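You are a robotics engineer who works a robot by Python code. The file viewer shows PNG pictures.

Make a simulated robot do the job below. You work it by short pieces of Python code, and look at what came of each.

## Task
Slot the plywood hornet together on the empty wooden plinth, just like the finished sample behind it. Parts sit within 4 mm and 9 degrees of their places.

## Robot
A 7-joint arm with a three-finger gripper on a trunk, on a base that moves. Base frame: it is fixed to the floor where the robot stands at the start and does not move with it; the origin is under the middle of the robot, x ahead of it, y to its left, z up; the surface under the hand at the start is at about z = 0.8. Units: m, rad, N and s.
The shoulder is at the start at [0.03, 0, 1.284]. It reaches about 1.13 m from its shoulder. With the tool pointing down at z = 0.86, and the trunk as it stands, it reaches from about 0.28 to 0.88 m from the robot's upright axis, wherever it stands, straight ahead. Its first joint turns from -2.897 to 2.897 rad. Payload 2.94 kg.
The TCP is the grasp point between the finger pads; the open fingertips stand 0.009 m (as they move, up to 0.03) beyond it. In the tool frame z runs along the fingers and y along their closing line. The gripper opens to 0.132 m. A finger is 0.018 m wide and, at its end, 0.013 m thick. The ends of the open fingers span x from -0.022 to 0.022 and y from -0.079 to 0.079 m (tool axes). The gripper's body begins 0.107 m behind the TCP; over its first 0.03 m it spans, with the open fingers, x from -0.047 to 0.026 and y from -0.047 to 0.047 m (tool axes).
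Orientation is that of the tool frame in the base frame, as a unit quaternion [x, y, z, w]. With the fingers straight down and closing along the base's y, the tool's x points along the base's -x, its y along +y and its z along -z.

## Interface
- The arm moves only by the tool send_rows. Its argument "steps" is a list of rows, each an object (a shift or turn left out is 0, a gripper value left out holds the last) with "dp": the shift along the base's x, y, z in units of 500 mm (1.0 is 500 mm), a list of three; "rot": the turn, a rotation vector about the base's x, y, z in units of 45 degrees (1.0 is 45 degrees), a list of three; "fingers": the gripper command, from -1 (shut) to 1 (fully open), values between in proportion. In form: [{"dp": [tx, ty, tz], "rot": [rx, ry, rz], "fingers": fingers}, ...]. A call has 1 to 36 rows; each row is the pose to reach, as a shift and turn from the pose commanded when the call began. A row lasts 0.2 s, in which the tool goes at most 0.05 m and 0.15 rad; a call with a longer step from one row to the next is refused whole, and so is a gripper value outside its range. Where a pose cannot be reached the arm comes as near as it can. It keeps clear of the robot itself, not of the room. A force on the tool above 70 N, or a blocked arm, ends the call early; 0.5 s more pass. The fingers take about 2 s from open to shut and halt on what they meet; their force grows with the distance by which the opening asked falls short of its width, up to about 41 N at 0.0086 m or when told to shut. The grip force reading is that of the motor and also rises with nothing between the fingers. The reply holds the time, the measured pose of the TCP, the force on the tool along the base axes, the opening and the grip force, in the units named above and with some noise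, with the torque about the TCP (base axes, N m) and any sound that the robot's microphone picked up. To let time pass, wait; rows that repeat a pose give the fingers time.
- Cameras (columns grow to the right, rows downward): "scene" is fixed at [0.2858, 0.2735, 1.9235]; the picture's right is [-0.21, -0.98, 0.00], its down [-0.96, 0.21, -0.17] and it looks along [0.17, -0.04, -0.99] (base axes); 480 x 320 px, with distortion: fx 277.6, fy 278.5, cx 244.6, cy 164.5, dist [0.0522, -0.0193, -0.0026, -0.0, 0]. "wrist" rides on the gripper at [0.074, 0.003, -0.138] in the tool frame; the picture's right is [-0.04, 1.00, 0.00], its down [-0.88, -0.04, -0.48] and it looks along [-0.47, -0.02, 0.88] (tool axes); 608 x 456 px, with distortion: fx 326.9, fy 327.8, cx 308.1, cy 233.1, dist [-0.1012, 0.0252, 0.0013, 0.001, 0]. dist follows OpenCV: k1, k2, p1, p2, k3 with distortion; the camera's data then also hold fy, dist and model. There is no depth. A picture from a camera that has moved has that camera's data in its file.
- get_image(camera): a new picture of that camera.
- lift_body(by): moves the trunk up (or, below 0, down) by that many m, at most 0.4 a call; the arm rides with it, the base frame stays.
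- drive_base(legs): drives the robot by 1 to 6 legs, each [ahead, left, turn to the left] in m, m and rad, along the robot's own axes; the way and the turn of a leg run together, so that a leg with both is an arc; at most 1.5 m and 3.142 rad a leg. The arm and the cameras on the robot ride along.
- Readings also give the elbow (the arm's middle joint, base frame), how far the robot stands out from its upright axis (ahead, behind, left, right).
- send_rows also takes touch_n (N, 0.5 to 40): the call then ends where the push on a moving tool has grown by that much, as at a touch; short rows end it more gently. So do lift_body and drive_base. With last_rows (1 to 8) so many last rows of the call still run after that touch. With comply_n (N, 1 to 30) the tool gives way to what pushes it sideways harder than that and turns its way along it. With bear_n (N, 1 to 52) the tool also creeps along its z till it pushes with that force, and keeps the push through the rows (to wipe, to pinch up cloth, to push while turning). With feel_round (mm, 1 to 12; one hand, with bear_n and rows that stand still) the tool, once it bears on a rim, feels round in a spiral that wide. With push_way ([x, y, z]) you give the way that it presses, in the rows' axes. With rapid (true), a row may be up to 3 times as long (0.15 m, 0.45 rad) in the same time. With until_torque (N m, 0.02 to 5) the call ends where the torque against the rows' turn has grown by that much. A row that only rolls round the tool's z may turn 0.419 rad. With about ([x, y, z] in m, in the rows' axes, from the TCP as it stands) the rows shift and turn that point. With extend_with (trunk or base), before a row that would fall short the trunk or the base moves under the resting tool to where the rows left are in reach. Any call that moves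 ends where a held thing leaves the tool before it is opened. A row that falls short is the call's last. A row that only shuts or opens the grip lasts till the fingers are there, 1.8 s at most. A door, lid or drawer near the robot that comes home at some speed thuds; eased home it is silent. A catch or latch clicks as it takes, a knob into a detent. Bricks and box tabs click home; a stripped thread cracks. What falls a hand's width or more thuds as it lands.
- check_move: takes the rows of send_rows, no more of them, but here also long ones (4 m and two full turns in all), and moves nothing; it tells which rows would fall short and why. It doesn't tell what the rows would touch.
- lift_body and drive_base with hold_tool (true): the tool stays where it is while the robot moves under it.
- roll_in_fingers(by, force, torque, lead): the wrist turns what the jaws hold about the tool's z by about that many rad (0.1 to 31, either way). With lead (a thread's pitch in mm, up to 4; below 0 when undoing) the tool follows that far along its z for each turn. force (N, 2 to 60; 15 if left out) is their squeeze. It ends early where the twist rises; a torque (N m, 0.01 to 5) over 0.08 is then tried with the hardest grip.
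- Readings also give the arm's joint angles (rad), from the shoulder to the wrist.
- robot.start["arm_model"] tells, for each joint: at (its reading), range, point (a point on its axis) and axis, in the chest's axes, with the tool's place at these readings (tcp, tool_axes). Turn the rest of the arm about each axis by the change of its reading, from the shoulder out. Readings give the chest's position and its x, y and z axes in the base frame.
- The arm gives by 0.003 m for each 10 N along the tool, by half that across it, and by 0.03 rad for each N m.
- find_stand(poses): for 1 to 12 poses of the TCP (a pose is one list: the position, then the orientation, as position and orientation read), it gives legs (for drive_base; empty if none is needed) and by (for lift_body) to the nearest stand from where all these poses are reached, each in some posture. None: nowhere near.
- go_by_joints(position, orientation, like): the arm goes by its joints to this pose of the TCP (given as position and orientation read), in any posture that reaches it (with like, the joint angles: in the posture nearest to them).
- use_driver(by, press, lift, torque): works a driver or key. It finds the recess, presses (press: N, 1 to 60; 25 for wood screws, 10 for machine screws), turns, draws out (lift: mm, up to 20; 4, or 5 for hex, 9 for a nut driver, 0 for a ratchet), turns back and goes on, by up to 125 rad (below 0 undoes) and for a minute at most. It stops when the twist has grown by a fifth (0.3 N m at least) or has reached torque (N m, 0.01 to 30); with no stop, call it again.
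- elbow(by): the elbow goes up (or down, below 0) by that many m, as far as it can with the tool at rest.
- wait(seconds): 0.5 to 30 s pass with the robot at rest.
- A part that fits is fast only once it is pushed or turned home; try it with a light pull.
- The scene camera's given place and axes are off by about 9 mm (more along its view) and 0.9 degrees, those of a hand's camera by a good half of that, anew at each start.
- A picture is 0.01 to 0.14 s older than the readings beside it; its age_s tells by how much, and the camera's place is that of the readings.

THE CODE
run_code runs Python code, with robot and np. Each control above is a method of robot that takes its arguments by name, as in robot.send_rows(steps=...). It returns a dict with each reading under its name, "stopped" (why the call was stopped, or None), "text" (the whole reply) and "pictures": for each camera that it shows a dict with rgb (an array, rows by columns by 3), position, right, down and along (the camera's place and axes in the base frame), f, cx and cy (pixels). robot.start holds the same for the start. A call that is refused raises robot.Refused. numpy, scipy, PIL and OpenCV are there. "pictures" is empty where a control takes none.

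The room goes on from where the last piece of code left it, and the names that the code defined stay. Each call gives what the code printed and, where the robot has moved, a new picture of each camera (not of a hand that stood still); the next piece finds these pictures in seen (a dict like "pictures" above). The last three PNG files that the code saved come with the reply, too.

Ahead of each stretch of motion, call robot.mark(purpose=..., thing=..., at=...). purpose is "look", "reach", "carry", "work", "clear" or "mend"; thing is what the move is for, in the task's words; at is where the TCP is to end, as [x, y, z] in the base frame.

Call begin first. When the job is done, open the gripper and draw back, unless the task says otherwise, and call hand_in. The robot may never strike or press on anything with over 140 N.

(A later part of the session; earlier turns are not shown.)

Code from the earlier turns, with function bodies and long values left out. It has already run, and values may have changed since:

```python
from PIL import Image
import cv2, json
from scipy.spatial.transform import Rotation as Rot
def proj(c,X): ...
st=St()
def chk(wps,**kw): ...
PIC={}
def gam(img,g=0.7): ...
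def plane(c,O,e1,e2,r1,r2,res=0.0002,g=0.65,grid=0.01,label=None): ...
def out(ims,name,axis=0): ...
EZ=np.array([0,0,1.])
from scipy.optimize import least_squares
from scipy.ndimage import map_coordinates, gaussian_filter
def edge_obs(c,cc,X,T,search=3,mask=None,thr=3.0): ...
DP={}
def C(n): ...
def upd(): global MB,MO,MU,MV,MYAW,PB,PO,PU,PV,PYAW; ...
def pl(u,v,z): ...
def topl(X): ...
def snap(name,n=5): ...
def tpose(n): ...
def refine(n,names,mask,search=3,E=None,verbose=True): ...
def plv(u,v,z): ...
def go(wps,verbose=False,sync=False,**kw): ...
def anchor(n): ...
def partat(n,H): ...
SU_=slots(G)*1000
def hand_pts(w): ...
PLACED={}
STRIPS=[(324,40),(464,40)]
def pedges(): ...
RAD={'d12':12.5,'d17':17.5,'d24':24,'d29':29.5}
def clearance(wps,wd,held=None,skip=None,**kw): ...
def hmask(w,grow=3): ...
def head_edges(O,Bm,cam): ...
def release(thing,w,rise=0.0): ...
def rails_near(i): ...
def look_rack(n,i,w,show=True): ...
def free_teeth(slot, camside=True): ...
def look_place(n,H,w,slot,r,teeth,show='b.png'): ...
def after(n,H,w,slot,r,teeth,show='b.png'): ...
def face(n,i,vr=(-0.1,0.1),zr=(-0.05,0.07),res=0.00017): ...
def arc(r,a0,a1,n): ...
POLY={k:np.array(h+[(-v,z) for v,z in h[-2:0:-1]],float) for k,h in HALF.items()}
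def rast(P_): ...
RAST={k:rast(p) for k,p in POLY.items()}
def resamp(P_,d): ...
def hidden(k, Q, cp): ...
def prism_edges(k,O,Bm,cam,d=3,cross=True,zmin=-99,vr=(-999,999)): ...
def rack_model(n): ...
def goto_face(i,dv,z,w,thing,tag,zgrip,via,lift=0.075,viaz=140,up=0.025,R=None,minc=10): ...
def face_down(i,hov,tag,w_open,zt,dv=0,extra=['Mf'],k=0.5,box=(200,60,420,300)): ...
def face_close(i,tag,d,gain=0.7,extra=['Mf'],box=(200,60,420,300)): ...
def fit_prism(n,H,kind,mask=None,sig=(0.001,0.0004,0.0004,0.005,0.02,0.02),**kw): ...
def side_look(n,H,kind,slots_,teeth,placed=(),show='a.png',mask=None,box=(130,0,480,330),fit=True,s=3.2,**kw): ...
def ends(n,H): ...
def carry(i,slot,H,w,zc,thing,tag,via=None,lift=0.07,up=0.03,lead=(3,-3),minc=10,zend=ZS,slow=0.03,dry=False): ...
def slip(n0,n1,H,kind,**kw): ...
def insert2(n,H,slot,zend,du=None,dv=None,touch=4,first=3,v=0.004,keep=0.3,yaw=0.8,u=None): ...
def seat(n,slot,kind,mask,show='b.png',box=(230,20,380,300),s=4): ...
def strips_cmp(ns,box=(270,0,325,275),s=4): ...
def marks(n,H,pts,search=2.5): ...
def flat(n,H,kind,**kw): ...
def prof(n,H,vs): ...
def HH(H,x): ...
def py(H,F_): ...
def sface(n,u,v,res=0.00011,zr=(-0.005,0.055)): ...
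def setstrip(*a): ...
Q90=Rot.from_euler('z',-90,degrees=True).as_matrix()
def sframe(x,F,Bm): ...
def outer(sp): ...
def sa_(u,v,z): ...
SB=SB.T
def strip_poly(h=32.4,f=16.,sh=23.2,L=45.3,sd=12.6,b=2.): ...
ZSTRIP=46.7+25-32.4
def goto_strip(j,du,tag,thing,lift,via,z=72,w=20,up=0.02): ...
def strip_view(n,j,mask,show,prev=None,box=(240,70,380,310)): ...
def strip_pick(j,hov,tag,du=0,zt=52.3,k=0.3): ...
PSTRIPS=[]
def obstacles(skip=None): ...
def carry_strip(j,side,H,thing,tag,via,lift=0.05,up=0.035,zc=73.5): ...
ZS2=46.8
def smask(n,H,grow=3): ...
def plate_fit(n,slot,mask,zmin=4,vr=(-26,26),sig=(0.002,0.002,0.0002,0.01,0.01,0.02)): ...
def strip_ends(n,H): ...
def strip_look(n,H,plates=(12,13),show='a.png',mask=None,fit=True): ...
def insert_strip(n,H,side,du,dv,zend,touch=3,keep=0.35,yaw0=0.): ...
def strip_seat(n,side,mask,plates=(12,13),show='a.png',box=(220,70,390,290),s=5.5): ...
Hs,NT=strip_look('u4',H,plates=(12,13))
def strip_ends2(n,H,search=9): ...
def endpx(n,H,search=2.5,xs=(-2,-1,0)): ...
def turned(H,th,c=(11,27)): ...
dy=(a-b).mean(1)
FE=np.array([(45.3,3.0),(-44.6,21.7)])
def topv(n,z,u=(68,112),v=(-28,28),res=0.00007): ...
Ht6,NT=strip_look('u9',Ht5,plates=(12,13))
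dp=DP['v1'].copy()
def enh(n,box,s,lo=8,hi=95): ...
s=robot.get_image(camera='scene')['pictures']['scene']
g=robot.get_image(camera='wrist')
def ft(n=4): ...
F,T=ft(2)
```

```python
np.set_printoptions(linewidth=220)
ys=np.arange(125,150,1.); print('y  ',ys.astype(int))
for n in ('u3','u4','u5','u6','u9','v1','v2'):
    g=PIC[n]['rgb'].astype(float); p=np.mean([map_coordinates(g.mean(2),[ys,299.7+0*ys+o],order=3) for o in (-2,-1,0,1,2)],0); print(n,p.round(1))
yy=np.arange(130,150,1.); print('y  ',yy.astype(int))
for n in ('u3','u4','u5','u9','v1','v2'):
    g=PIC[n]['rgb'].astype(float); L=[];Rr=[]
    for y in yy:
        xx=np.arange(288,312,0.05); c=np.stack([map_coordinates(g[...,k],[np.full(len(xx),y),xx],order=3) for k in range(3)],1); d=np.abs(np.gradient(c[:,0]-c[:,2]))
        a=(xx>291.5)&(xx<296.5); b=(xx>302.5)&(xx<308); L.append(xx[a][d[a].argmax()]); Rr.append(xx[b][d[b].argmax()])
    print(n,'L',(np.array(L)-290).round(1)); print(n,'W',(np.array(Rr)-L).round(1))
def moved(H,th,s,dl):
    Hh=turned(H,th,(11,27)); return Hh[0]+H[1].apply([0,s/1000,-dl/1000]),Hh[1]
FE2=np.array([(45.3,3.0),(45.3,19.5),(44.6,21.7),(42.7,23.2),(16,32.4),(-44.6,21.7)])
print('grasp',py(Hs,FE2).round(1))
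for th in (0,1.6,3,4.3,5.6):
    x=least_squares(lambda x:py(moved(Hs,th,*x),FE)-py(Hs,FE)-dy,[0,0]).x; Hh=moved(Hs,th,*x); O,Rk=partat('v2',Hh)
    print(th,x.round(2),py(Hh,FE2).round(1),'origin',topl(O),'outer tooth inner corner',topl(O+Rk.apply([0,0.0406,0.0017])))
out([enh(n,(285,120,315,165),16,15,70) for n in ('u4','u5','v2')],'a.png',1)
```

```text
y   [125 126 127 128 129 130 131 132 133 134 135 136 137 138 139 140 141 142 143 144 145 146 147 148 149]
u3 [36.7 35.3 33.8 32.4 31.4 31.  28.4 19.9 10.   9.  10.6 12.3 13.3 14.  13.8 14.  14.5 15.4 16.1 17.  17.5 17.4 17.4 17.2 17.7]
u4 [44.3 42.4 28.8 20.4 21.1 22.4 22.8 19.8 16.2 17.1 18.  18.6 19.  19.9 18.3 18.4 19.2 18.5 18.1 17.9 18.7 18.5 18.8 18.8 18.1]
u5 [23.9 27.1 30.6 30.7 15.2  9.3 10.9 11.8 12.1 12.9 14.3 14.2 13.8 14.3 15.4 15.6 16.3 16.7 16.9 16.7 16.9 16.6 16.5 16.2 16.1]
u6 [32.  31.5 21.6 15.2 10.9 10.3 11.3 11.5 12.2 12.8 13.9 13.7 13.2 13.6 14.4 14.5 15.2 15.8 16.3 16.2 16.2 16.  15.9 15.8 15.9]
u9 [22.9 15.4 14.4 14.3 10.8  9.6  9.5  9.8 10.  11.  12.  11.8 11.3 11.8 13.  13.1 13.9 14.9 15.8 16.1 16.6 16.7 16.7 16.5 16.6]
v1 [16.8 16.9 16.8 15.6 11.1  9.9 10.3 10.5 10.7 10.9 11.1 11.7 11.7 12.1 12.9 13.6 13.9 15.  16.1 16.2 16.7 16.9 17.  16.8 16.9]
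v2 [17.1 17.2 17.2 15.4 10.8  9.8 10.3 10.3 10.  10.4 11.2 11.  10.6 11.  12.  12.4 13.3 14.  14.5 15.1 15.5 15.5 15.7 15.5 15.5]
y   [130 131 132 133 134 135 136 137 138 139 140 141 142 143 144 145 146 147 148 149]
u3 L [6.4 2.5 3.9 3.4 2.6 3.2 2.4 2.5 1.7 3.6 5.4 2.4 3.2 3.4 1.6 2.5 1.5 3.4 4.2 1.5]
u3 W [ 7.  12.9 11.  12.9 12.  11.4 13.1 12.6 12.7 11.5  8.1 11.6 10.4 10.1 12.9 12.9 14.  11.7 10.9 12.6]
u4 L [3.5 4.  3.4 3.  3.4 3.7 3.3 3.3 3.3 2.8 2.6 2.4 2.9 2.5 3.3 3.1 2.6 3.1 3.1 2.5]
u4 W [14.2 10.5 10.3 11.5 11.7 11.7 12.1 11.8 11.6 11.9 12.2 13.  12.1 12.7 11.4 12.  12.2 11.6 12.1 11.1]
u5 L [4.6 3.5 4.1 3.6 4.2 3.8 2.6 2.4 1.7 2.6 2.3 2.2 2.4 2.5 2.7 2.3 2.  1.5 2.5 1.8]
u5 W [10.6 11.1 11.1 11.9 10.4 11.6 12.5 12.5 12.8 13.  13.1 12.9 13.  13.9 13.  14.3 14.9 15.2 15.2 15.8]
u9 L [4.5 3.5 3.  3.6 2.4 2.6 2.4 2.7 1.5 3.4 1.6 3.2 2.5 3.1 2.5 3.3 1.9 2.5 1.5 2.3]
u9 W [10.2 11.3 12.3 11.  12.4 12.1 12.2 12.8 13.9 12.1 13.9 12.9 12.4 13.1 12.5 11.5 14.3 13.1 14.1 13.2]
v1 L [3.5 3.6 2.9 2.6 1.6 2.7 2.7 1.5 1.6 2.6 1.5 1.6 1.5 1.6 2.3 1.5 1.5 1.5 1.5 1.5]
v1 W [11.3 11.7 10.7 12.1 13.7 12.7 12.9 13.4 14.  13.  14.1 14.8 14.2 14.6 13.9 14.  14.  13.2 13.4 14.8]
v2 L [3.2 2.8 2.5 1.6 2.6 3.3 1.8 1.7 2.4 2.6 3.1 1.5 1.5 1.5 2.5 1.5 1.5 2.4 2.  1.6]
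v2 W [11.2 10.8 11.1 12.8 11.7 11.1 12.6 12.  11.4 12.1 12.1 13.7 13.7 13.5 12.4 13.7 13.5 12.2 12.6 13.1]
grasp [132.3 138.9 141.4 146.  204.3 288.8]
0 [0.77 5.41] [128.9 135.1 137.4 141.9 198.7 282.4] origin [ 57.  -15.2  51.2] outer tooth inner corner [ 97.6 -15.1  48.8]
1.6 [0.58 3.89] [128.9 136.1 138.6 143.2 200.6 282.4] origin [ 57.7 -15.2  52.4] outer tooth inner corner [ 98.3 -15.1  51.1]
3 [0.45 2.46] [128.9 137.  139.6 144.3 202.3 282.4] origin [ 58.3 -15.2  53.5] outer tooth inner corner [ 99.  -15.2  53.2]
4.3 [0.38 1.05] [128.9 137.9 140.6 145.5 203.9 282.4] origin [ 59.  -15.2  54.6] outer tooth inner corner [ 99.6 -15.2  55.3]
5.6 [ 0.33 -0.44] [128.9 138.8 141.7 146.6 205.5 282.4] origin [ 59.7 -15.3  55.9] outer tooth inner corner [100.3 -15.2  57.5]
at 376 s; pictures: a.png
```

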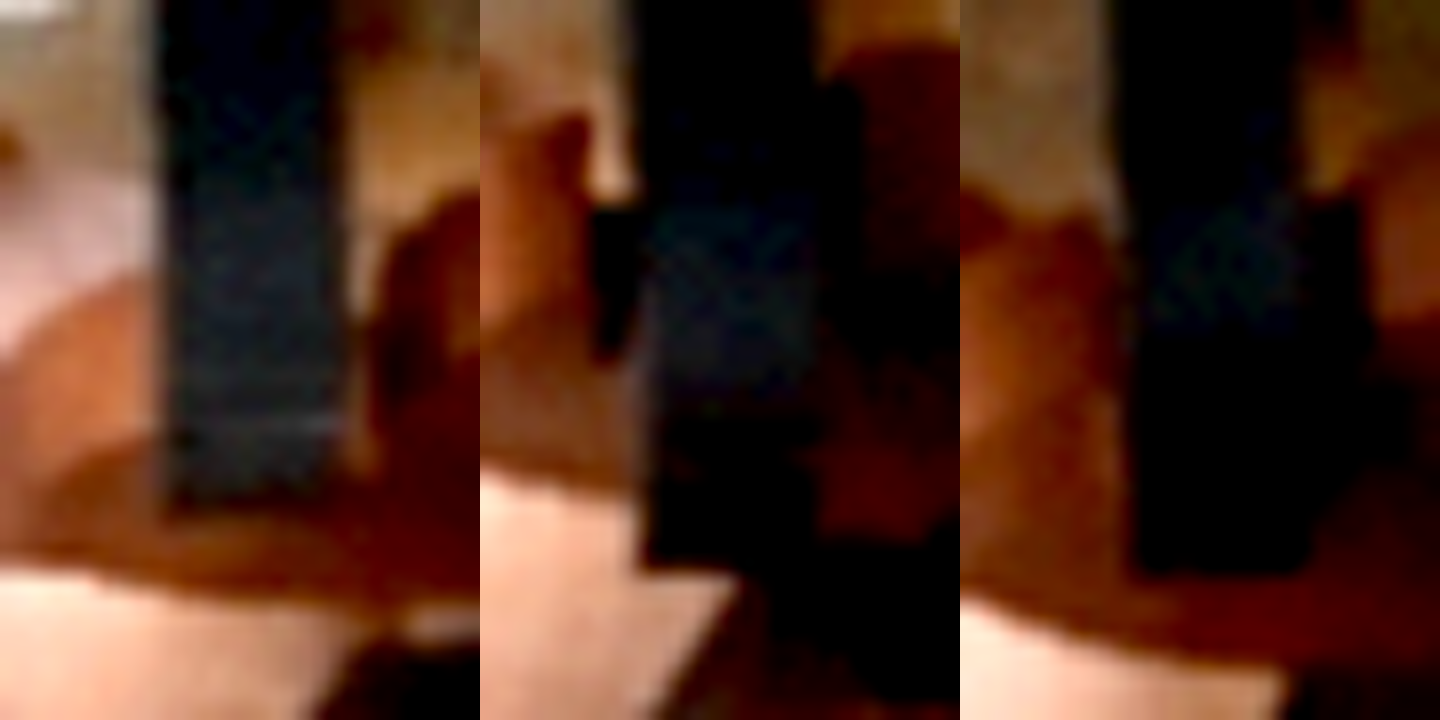

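```python
x=least_squares(lambda x:py(moved(Hs,1.9,*x),FE)-py(Hs,FE)-dy,[0,0]).x; Hm=moved(Hs,1.9,*x); Hm=fit_prism('v2',Hm,'strip',sig=(0.001,1e-6,1e-6,1e-6,0.004,0.02),zmin=14)
O,Rk=partat('v2',Hm); p,R=tpose('v2'); Ot,Bt=sframe([60.4,-14.9,53.2,0],pl,PB)
rv=(Rot.from_matrix(PB).inv()*Rk*Rot.from_matrix(Q90).inv()).as_rotvec(); dR=Rot.from_rotvec(PB@np.array([0,-rv[1],0])); print(topl(O),np.degrees(rv).round(2))
pn=Ot+dR.apply(p-O); print(topl(p),topl(pn)); up=plv(0,0,1.8)
robot.mark(purpose='mend',thing='second black thorax strip',at=pn.tolist())
r=go([(st.p+up+plv(0,0,0.5),None,None),(st.p+up+(pn-p),dR*st.R,None)],v=0.0012,w=0.02,ease=False,blend=0)
snap('v3',n=10); Hm2,NT=strip_look('v3',Hm,plates=(12,13)); print(topl(tpose('v3')[0]))
```

```text
in-hand shift mm [-0.07  0.   -0.  ] deg [ 0.   -0.02 -0.03] 87 99
[ 57.8 -15.2  52.6] [0.24 3.84 0.11]
[ 72.5 -15.7 107.1] [ 71.4 -15.4 108.6]
t 377.1 n 6 p [0.373  0.5458 0.9312] F [0.0, 0.3, -0.5] T [-0.02, -0.03, 0.0] w 0.006 gf 39.8 | err mm [-2.2 -0.6 -3. ] deg [ 0.03 -0.    0.1 ] 
refine v3 59 rms px 0.23 [ 0.07 -0.1  -0.03] [ 0.77 -0.05  0.97]
slot 12 off [0.41 0.24 0.03] deg [0.43 0.02 0.11] 53 notches near/far [array([0.4, 0.2]), array([0.4, 0.2])]
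slot 13 off [ 0.08 -0.02  0.06] deg [ 0.32  0.16 -1.28] 63 notches near/far [array([-0.2, -0.1]), array([ 0.4, -0.1])]
in-hand shift mm [ 0.02  0.   -0.  ] deg [0. 0. 0.] 85 99
ends [array([0.26, 0.2 , 0.18, 0.17]), array([0.67, 0.6 , 0.58, 0.57])]
strip at [ 61.1 -15.5  51.7] deg [0.18 0.2  0.13]
[ 72.2 -15.9 107.1]
at 377 s; pictures: scene, wrist, a.png
```

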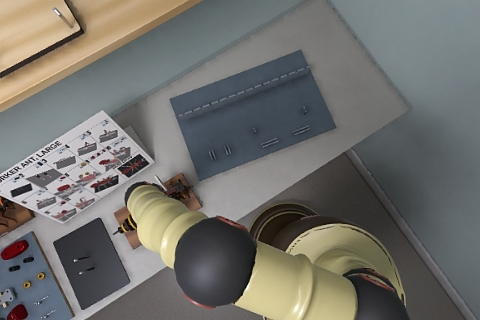

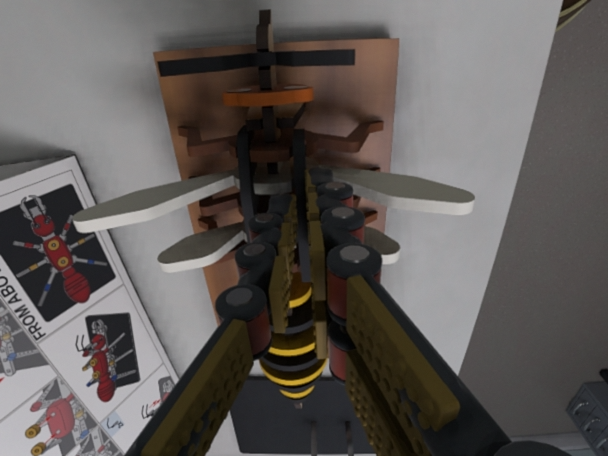

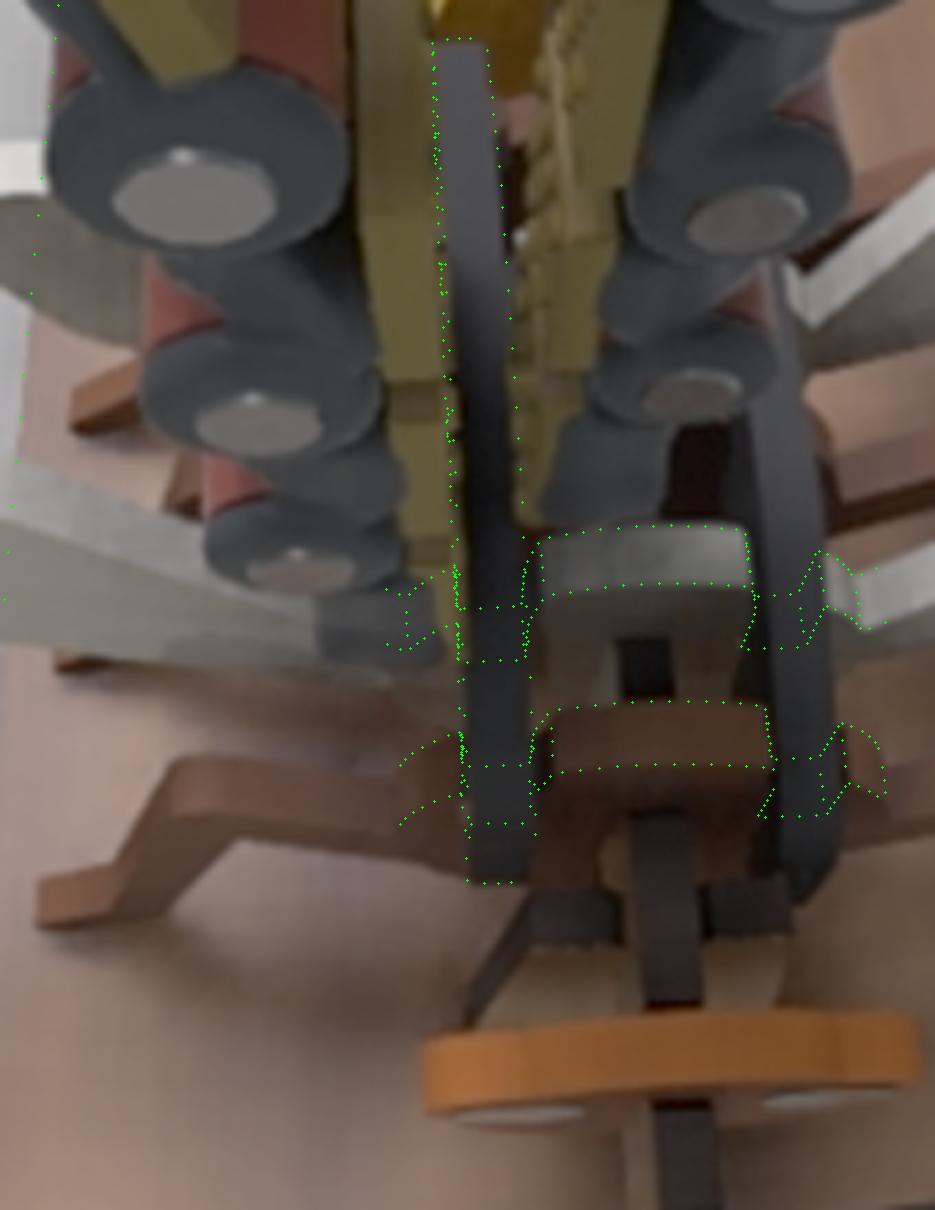

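```python
p0=st.p.copy()
robot.mark(purpose='carry',thing='second black thorax strip',at=(tpose('v3')[0]+plv(0,0,-6.5)).tolist())
r=go([(p0+plv(0,0,-8.2),None,None)],v=0.0014,ease=False,blend=0,touch_n=4)
snap('v4',n=8); Hm3,NT=strip_look('v4',Hm2,plates=(12,13)); print(topl(tpose('v4')[0]))
```

```text
t 378.7 n 6 p [0.3744 0.546  0.9239] F [0.3, -0.4, -0.7] T [-0.01, 0.03, 0.0] w 0.006 gf 40.1 | err mm [-0.8 -0.3 -2.1] deg [0.09 0.1  0.03] 
refine v4 64 rms px 0.26 [ 0.09 -0.01  0.05] [ 0.57 -0.81  0.66]
slot 12 off [0.38 0.26 0.02] deg [0.09 0.   0.1 ] 47 notches near/far [array([0.4, 0.2]), array([0.4, 0.2])]
slot 13 off [0.32 0.3  0.05] deg [ 0.53 -0.25 -1.17] 64 notches near/far [array([0. , 0.2]), array([0.6, 0.2])]
in-hand shift mm [-0.07  0.   -0.  ] deg [ 0.   -0.04 -0.05] 80 99
ends [array([0.13, 0.15, 0.15, 0.16]), array([ 0.67,  0.54,  0.17, -0.81])]
strip at [ 61.7 -14.9  44.3] deg [-0.    0.34  0.09]
[ 73.  -15.2  99.6]
at 379 s; pictures: scene, wrist, a.png
```

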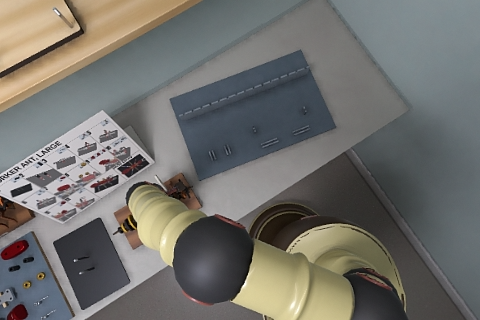

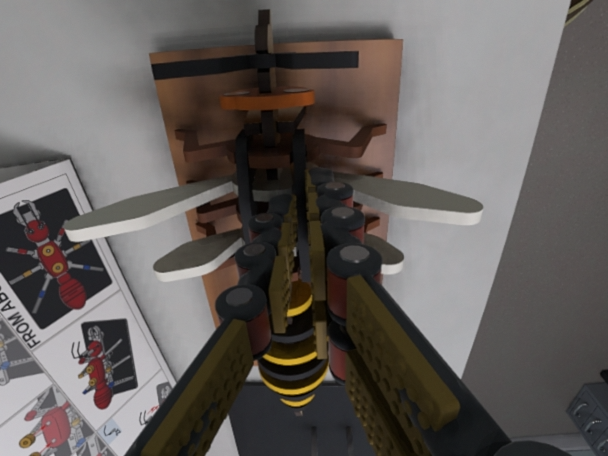

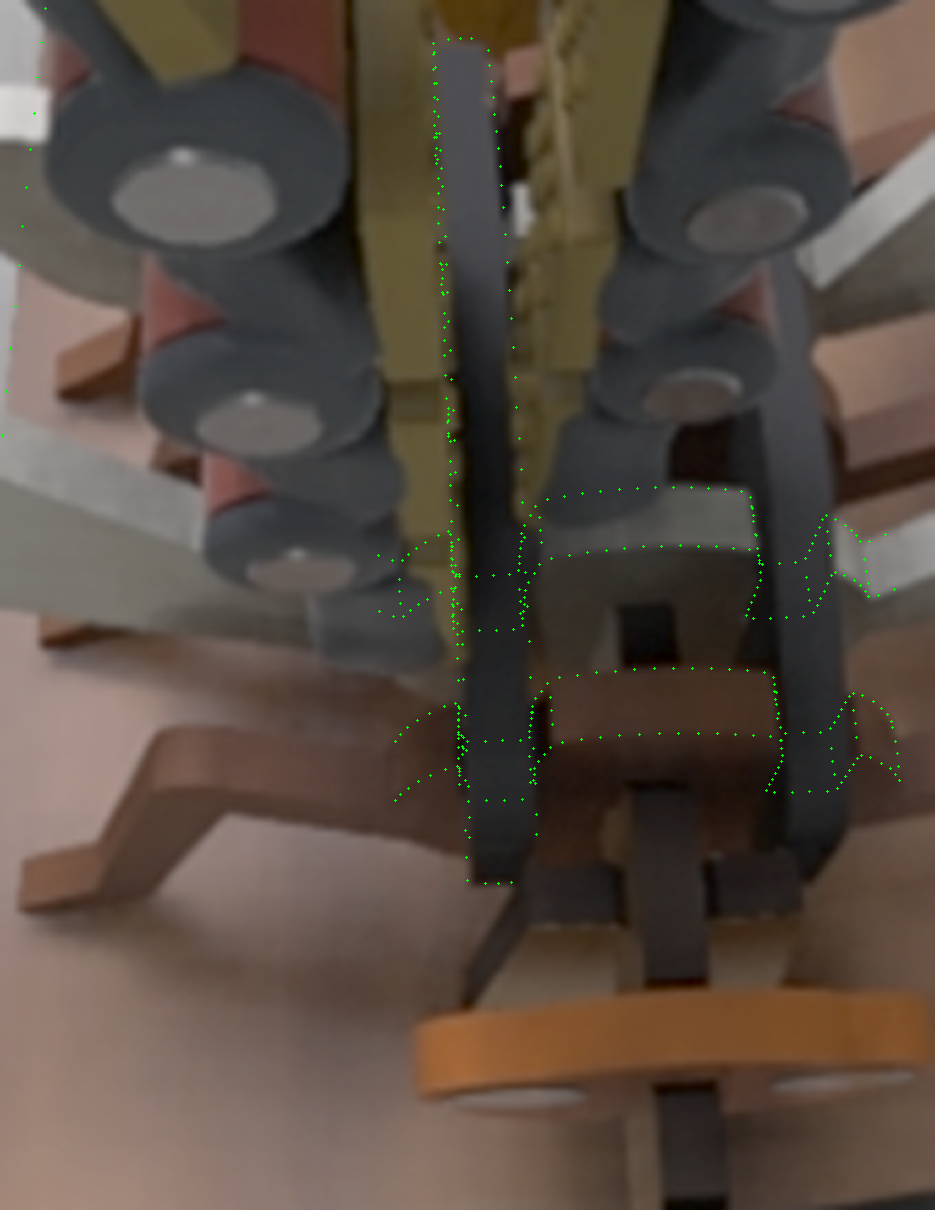

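```python
release('second black thorax strip',12)
snap('v5',n=8); strip_seat('v5',-1,hmask(13,2),box=(220,90,390,310))
out([enh(n,(270,115,330,300),6) for n in ('v4','v5')],'b.png',1)
```

```text
t 379.5 n 1 p [0.3744 0.5464 0.9235] F [0.7, 0.4, 0.3] T [0.0, -0.02, -0.01] w 0.0117 gf 0.2 | err mm [-0.8  0.1 -2.6] deg [0.04 0.06 0.02] ['mean force: [-0.16, -0.03, 0.3]']
refine v5 66 rms px 0.31 [0.12 0.02 0.02] [ 0.52 -0.93  0.6 ]
0 [ 0.73 -0.89  4.34  0.29  0.39] 61 85
2 [ 0.61 -0.95  5.46  0.31  0.26] 58 87
4 [ 0.61 -0.95  5.48  0.31  0.26] 58 87
6 [ 0.61 -0.95  5.41  0.31  0.28] 58 87
8 [ 0.19 -1.57 37.39  0.32  0.32] 30 54
at 380 s; pictures: scene, wrist, a.png, b.png
```

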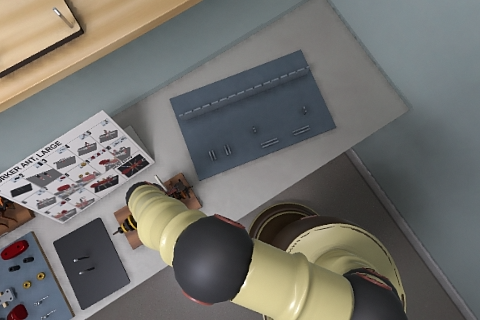

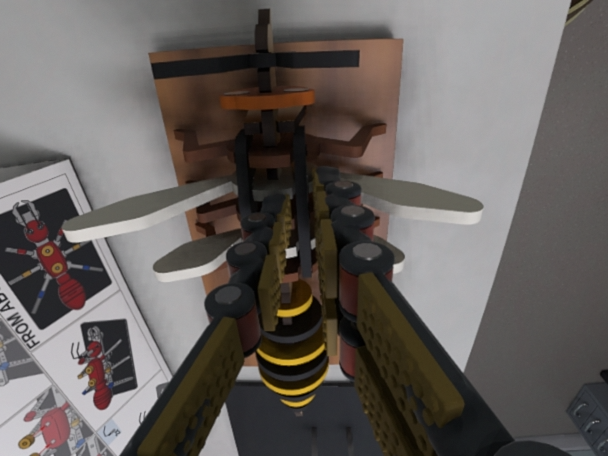

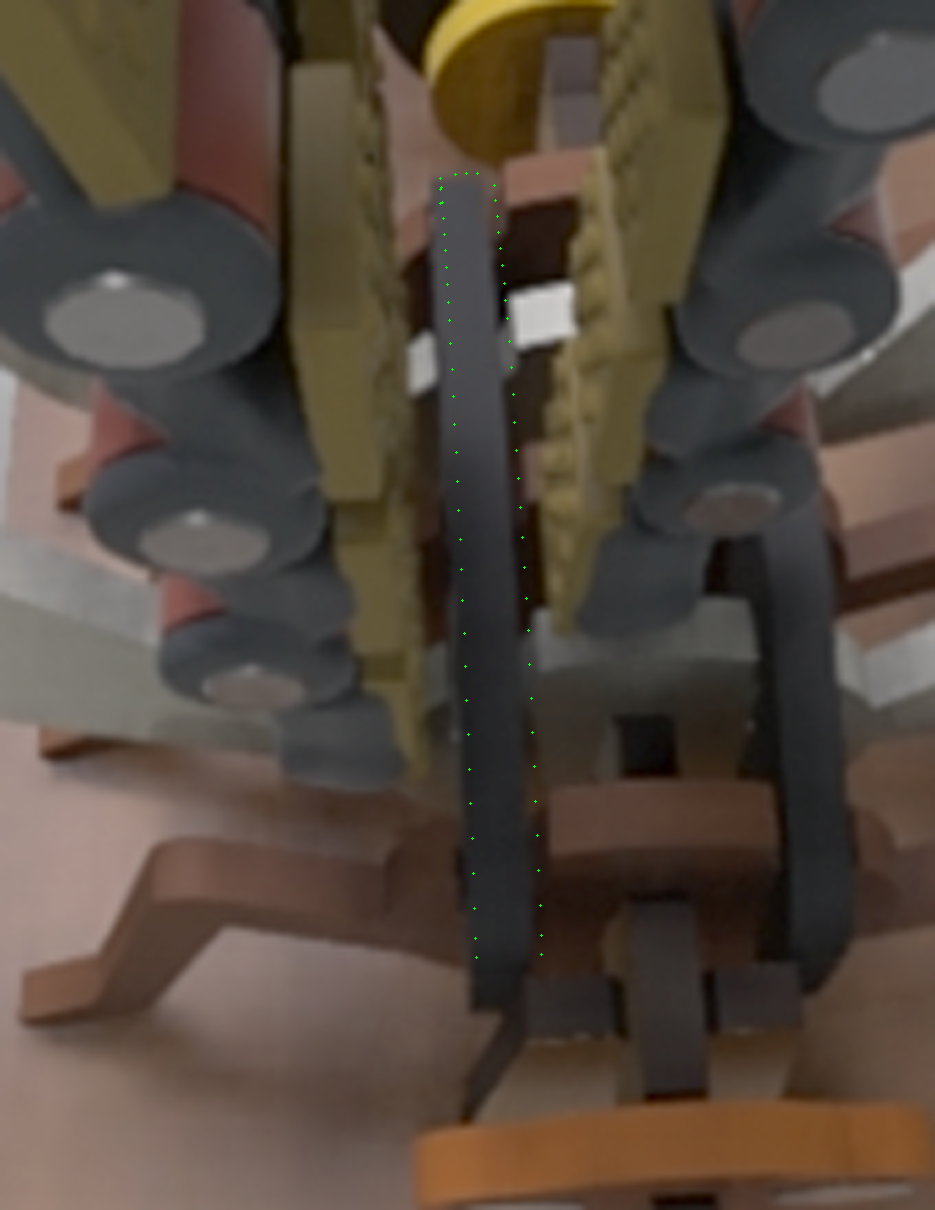

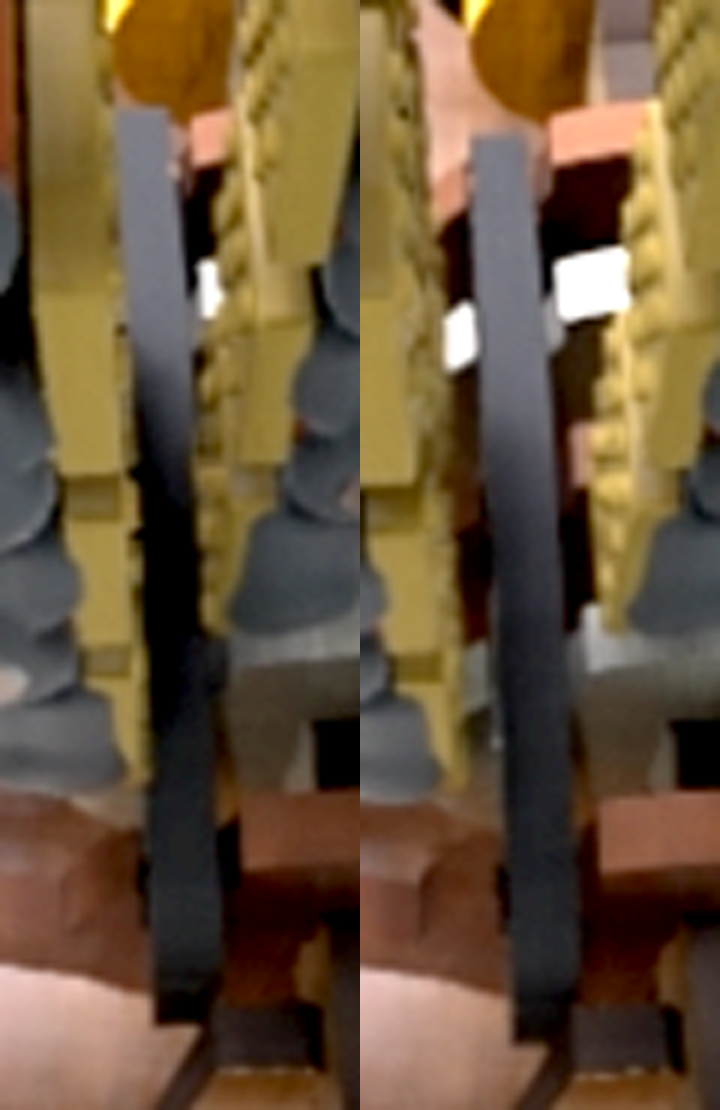

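```python
PSTRIPS.append(-1); STRIPS[:]=[(460.1,40.1)]
p,R=tpose('s1'); q=(p-sa_(0,0,0))@SB*1000; Rq=Rot.from_matrix(SB).inv()*R; print('s1 tcp in sample frame',q,'cam',(C('s1')['position']-sa_(0,0,0))@SB*1000,PIC['s1']['r']['grip_width'] if 'r' in PIC['s1'] else '')
print('along',C('s1')['along']@SB,'tool z',Rq.apply([0,0,1]))
pv=pl(*q); Rv=Rot.from_matrix(PB)*Rq; print(pv,np.degrees((Rv*st.R.inv()).magnitude()))
wp=[(st.p+[0,0,0.075],None,None),(pv+[0,0,0.03],Rot.from_rotvec((Rv*st.R.inv()).as_rotvec()*0.85)*st.R,1.),(pv,Rv,None)]
kw=dict(blend=[0.03,0.05],v=[0.025,0.04,0.025],w=0.13)
print(clearance(wp,12,**kw)); print(clearance(wp,132,**kw)); rr=chk(wp,**kw)
hp=Rv.apply(hand_pts(132))+pv; print('lowest hand point',hp[:,2].min(),'nearest to robot axis',np.linalg.norm(hp[:,:2]-[0.017,0.065],axis=1).min())
```

```text
s1 tcp in sample frame [  26.58585174 -112.39791605  172.67274273] cam [  20.36370867 -246.53787197  232.28260273] 0.1321
along [ 0.02064434  0.91456952 -0.40390149] tool z [-0.00038826  0.61322395 -0.78990901]
[0.26779532 0.55651725 0.99774885] 95.807476560769
[3, 8, 26, 43, 50, 51, 51, 51, 54, 57, 60, 65, 70, 70, 66, 60, 55, 53]
[1, 5, 25, 47, 59, 64, 69, 76, 85, 94, 98, 94, 91, 87, 80, 73, 67, 65]
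18 every row is in reach
lowest hand point 0.9794073994594161 nearest to robot axis 0.41886892279869414
at 380 s; pictures: scene, wrist
```

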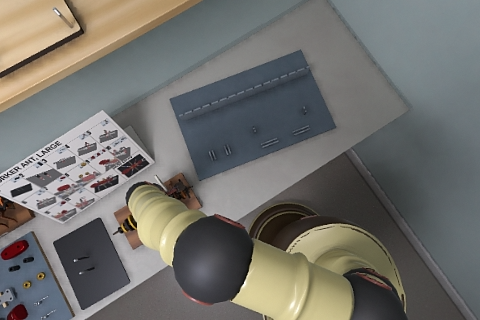

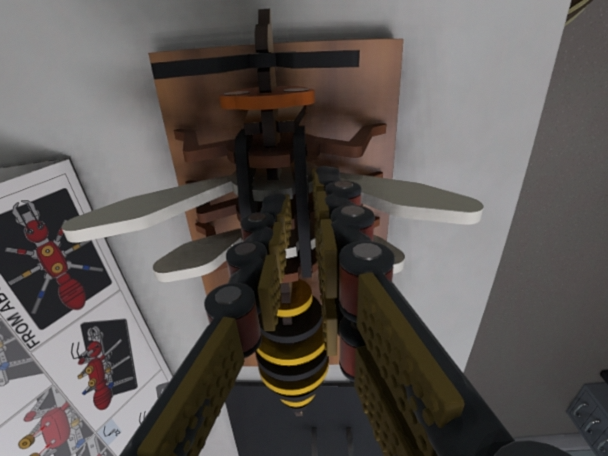

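```python
robot.mark(purpose='clear',thing='plywood hornet',at=pv.tolist())
r=go(wp,**kw); snap('z1',n=10)
refine('z1',['Pn','Pf','Pl','Pr'],hmask(132),E=pedges(),search=4)
b=(120,40,540,270)
def vw(n,b,s=3.2): return cv2.resize(gam(PIC[n]['rgb'][b[1]:b[3],b[0]:b[2]],0.7)[::-1,::-1].copy(),None,fx=s,fy=s,interpolation=cv2.INTER_CUBIC)
out([vw('s1',b),vw('z1',b)],'a.png')
```

```text
t 383.5 n 18 p [0.2668 0.5554 0.9968] F [0.1, -0.1, 0.3] T [-0.02, 0.0, -0.01] w 0.1322 gf 0.1 | err mm [-1.  -1.1 -1. ] deg [-0.11 -0.09 -0.2 ] 
refine z1 93 rms px 0.28 [ 0.04 -0.07 -0.03] [0.4  0.38 0.79]
at 384 s; pictures: scene, wrist, a.png
```

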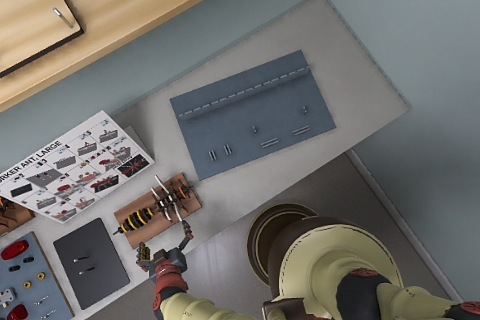

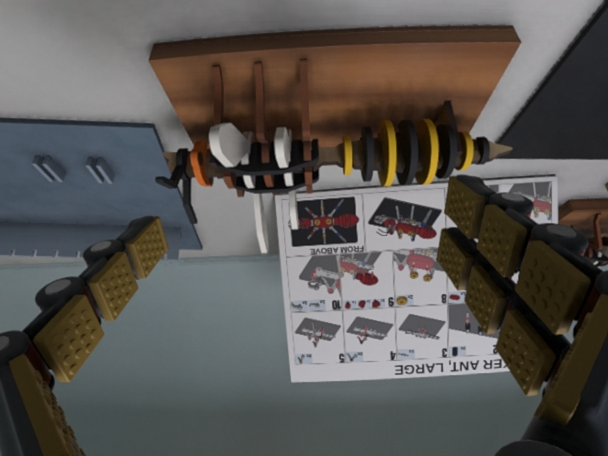

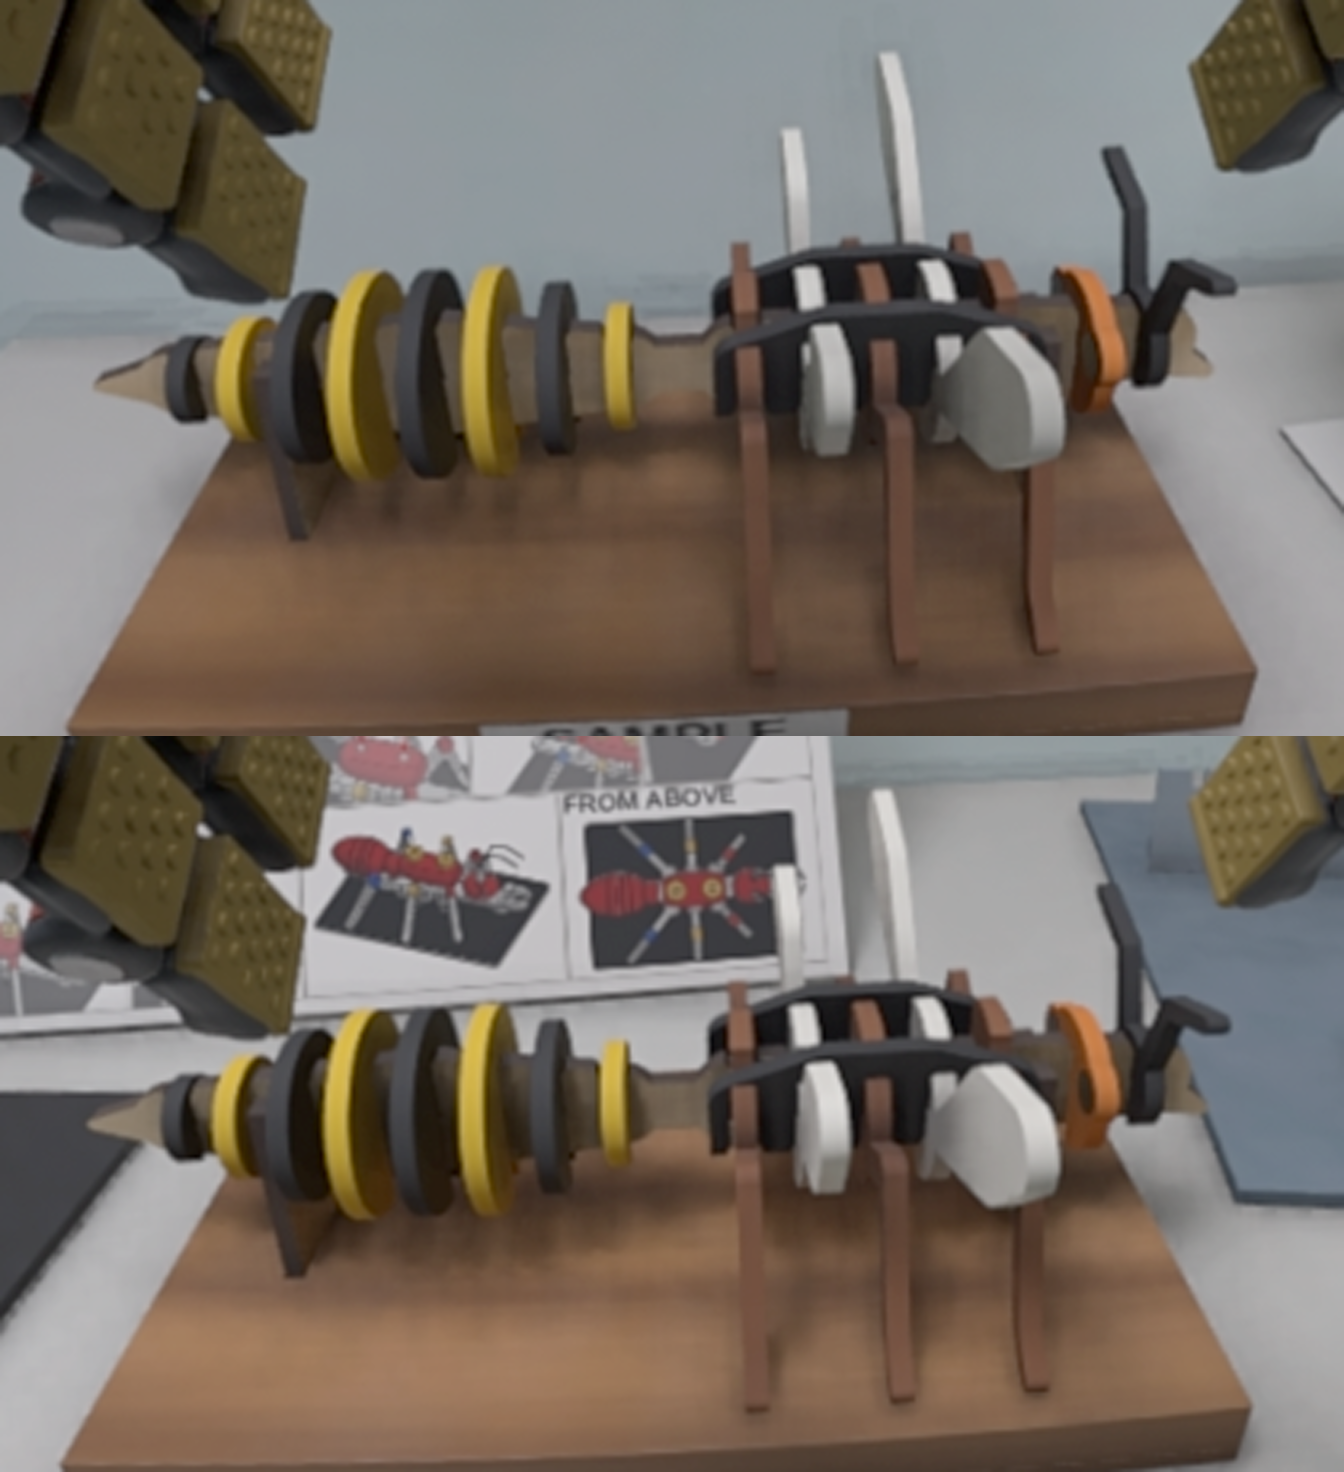

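```python
for k,r_ in RAD.items():
    if k not in POLY:
        h=arc(r_,90,-75,20)+[(3.2,-r_+2),(3.2,0),(0,0)]; POLY[k]=np.array(h+[(-v,z) for v,z in h[-2:0:-1]],float); RAST[k]=rast(POLY[k])
hh=arc(19.5,90,48,6)+[(15+8.7*np.cos(a),5+8.7*np.sin(a)) for a in np.radians(np.linspace(85,-55,9))]+arc(19.5,-15,-78,7)+[(3.2,-17.5),(3.2,0),(0,0)]
POLY['head']=np.array(hh+[(-v,z) for v,z in hh[-2:0:-1]],float); RAST['head']=rast(POLY['head'])
def fitpart(n,F,Bm,kind,O0,B0,**kw):
    c=C(n); cam=c['position']; x=np.zeros(4)
    def P_(x): return F(*(np.array(O0)+[x[0],0,x[1]])),Bm@Rot.from_euler('yz',x[2:],degrees=True).as_matrix()@B0
    for sr in (3,2,1.5):
        O,B=P_(x); X,T=prism_edges(kind,O,B,cam,d=1.5,cross=False,**kw); uv,nn,ok=edge_obs(PIC[n],c,X,T,search=sr,mask=hmask(132),thr=4); L=((X-O)@B)[ok]
        def res(x):
            O,B=P_(x); e=((proj(c,L@B.T+O)-uv[ok])*nn[ok]).sum(1)/0.5; return np.r_[e/(1+e*e/2)**.35,x/[3,4,3,3]]
        x=least_squares(res,x).x
    return x
items=[('slot %d %s'%(j,PLACED[j]),PLACED[j],(SU_[j-1],0,ZS2),np.eye(3),{}) for j in sorted(PLACED)]+[('strip %d'%s,'strip',(61,15*s,ZSTRIP),Q90,dict(zmin=18)) for s in (-1,1)]
for nm,kind,O0,B0,kw in items:
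    a=fitpart('s1',sa_,SB,kind,O0,B0,**kw); b_=fitpart('z1',pl,PB,kind,O0,B0,**kw); print('%-16s'%nm,'mine - sample: du %.1f dz %.1f lean %.1f yaw %.1f'%tuple(b_-a))
A=plane(C('s1'),sa_(0,-3,0),SB[:,0],EZ,(-0.18,0.18),(-0.01,0.10),0.00026,label='sample'); B=plane(C('z1'),pl(0,-3,0),PU,EZ,(-0.18,0.18),(-0.01,0.10),0.00026,label='mine')
out([A,B,(A//2+B//2)],'a.png')
s0=robot.get_image(camera='scene')['pictures']['scene']['rgb']; f0=robot.start['pictures']['scene']['rgb'] if 'scene' in robot.start.get('pictures',{}) else s0
out([cv2.resize(f0,None,fx=2,fy=2,interpolation=cv2.INTER_CUBIC),cv2.resize(s0,None,fx=2,fy=2,interpolation=cv2.INTER_CUBIC)],'b.png')
```

```text
slot 1 d12       mine - sample: du -0.2 dz -0.8 lean -0.6 yaw 1.2
slot 2 d17       mine - sample: du -0.0 dz -0.8 lean -0.0 yaw 0.0
slot 3 d24       mine - sample: du 0.0 dz -0.7 lean -0.2 yaw -0.6
slot 4 d29       mine - sample: du 0.3 dz -0.1 lean -0.2 yaw 0.0
slot 5 d29       mine - sample: du -0.3 dz -0.3 lean -0.1 yaw -0.2
slot 6 d29       mine - sample: du -0.1 dz -0.6 lean 0.0 yaw 0.2
slot 7 d24       mine - sample: du -0.2 dz -0.9 lean -0.4 yaw 0.3
slot 8 d17       mine - sample: du -0.3 dz 3.5 lean 2.0 yaw 0.6
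slot 9 legs      mine - sample: du -0.2 dz -0.2 lean 0.6 yaw -0.3
slot 10 wingS    mine - sample: du -0.3 dz -0.4 lean -0.4 yaw 0.5
slot 11 legs     mine - sample: du 0.2 dz -2.6 lean 0.6 yaw -0.1
slot 12 wingL    mine - sample: du -0.2 dz -0.6 lean 0.1 yaw 0.1
slot 13 legs     mine - sample: du -0.4 dz -0.8 lean 0.9 yaw -0.7
slot 14 head     mine - sample: du -0.4 dz -0.5 lean 2.2 yaw -0.6
slot 15 ant      mine - sample: du 0.1 dz -0.5 lean -0.1 yaw -0.2
strip -1         mine - sample: du 0.0 dz -0.7 lean -0.7 yaw -0.5
strip 1          mine - sample: du -0.1 dz -0.6 lean -0.1 yaw -0.4
at 384 s; pictures: a.png, b.png
```

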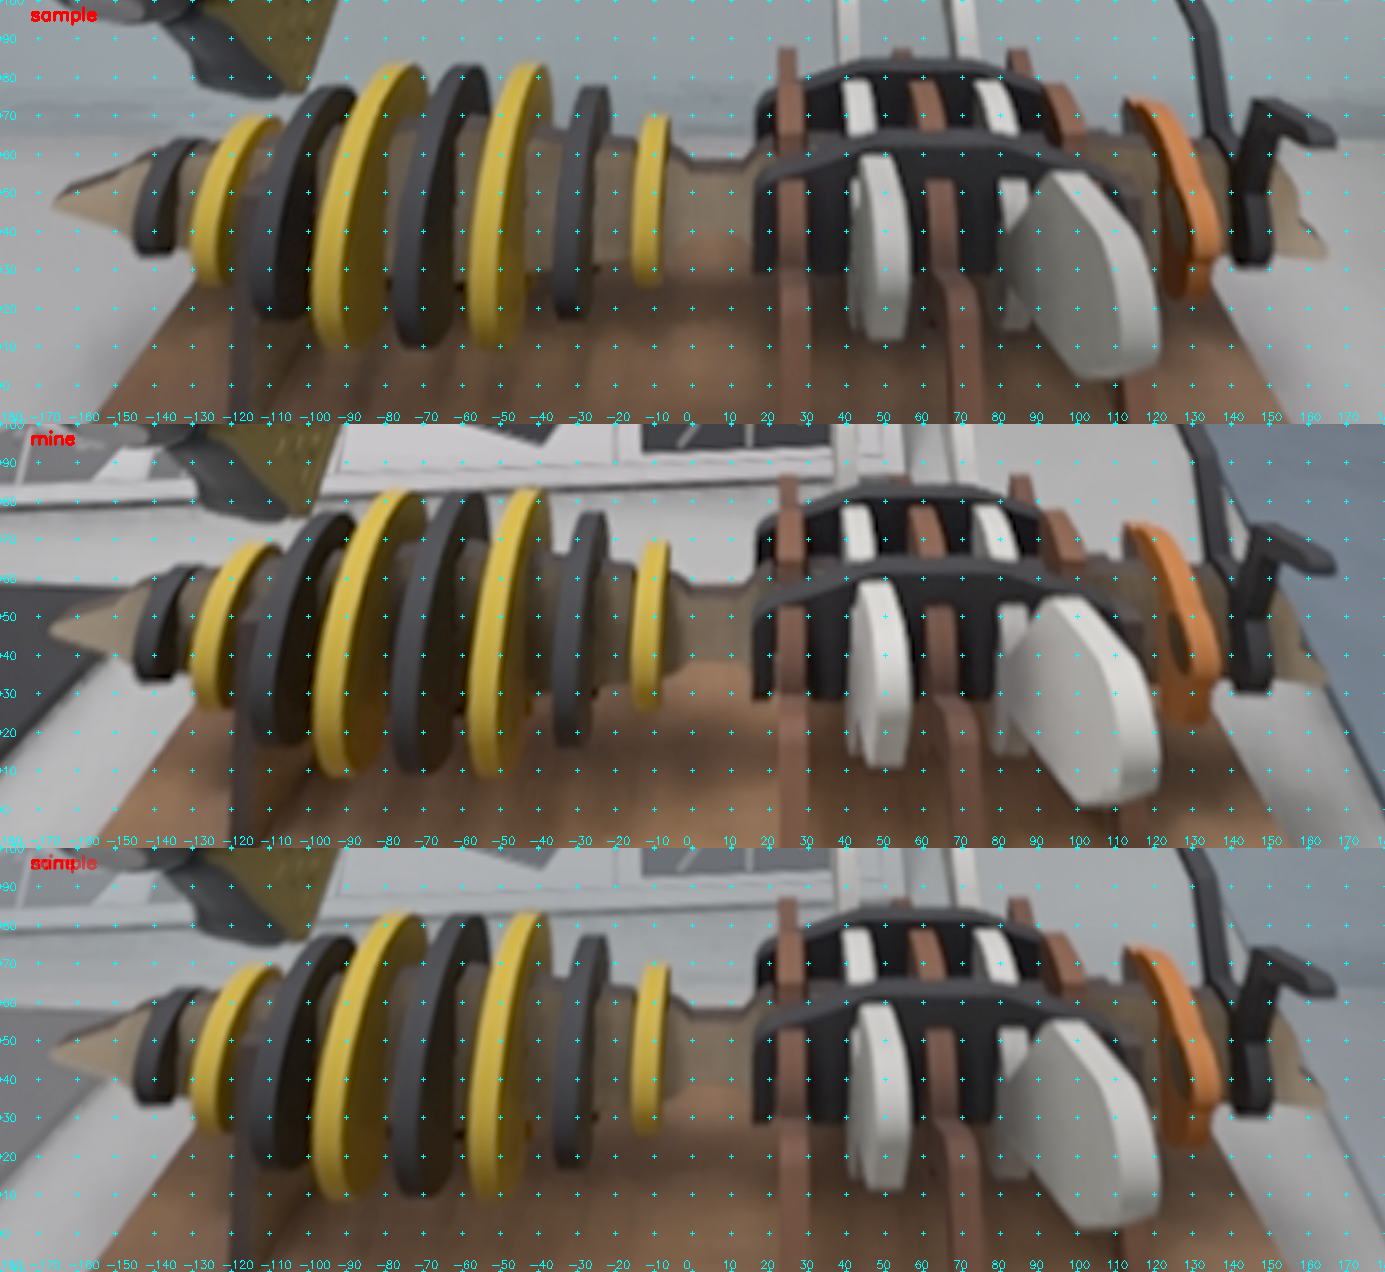

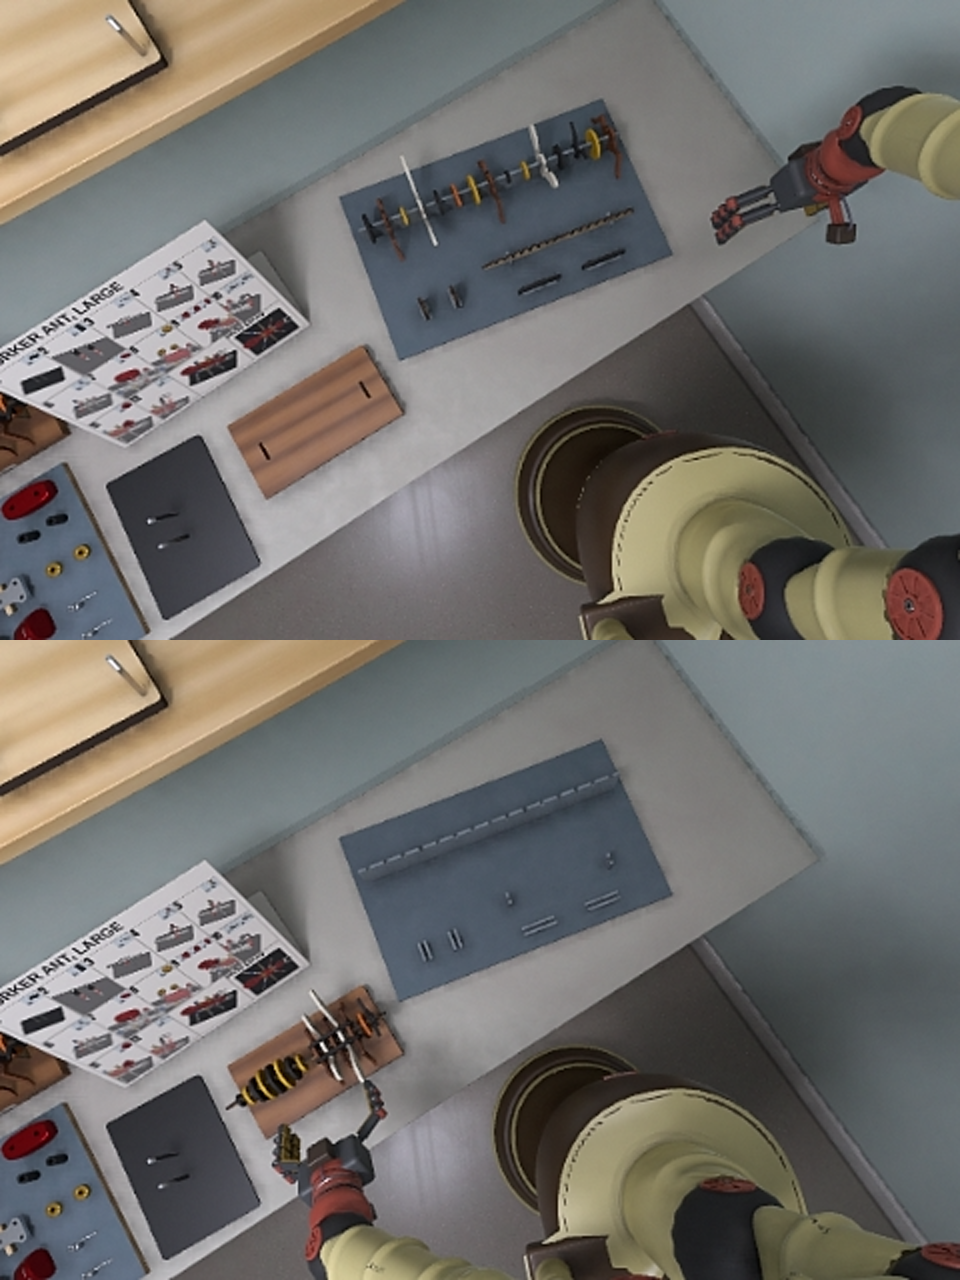

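```python
def edge_dz(n,F,Bm,slot,pts):
    o=[]; c=C(n)
    for v,z in pts:
        X=np.array([F(SU_[slot-1]+x,v,ZS2+z) for x in (-1,0,1)]); uv,nn,ok=edge_obs(PIC[n],c,X,np.tile(Bm[:,0],(3,1)),search=3,thr=2)
        o.append(((uv-proj(c,X))[:,1]/(proj(c,X+[0,0,0.001])-proj(c,X))[:,1]).mean())
    return np.array(o)
for slot,pts in ((8,[(10.4,14.1),(-10.4,-14.1)]),(11,[(-69.5,-45),(-18.7,16.8),(10.1,23)])):
    print(slot,'dz mine - sample, mm',(edge_dz('z1',pl,PB,slot,pts)-edge_dz('s1',sa_,SB,slot,pts)).round(1))
```

```text
8 dz mine - sample, mm [-0.4 -3.6]
11 dz mine - sample, mm [-1.5 -0.7 -0.4]
at 384 s; pictures: none, as the robot has not moved
```

Request:
hand_in()

```text
Handed in.
```

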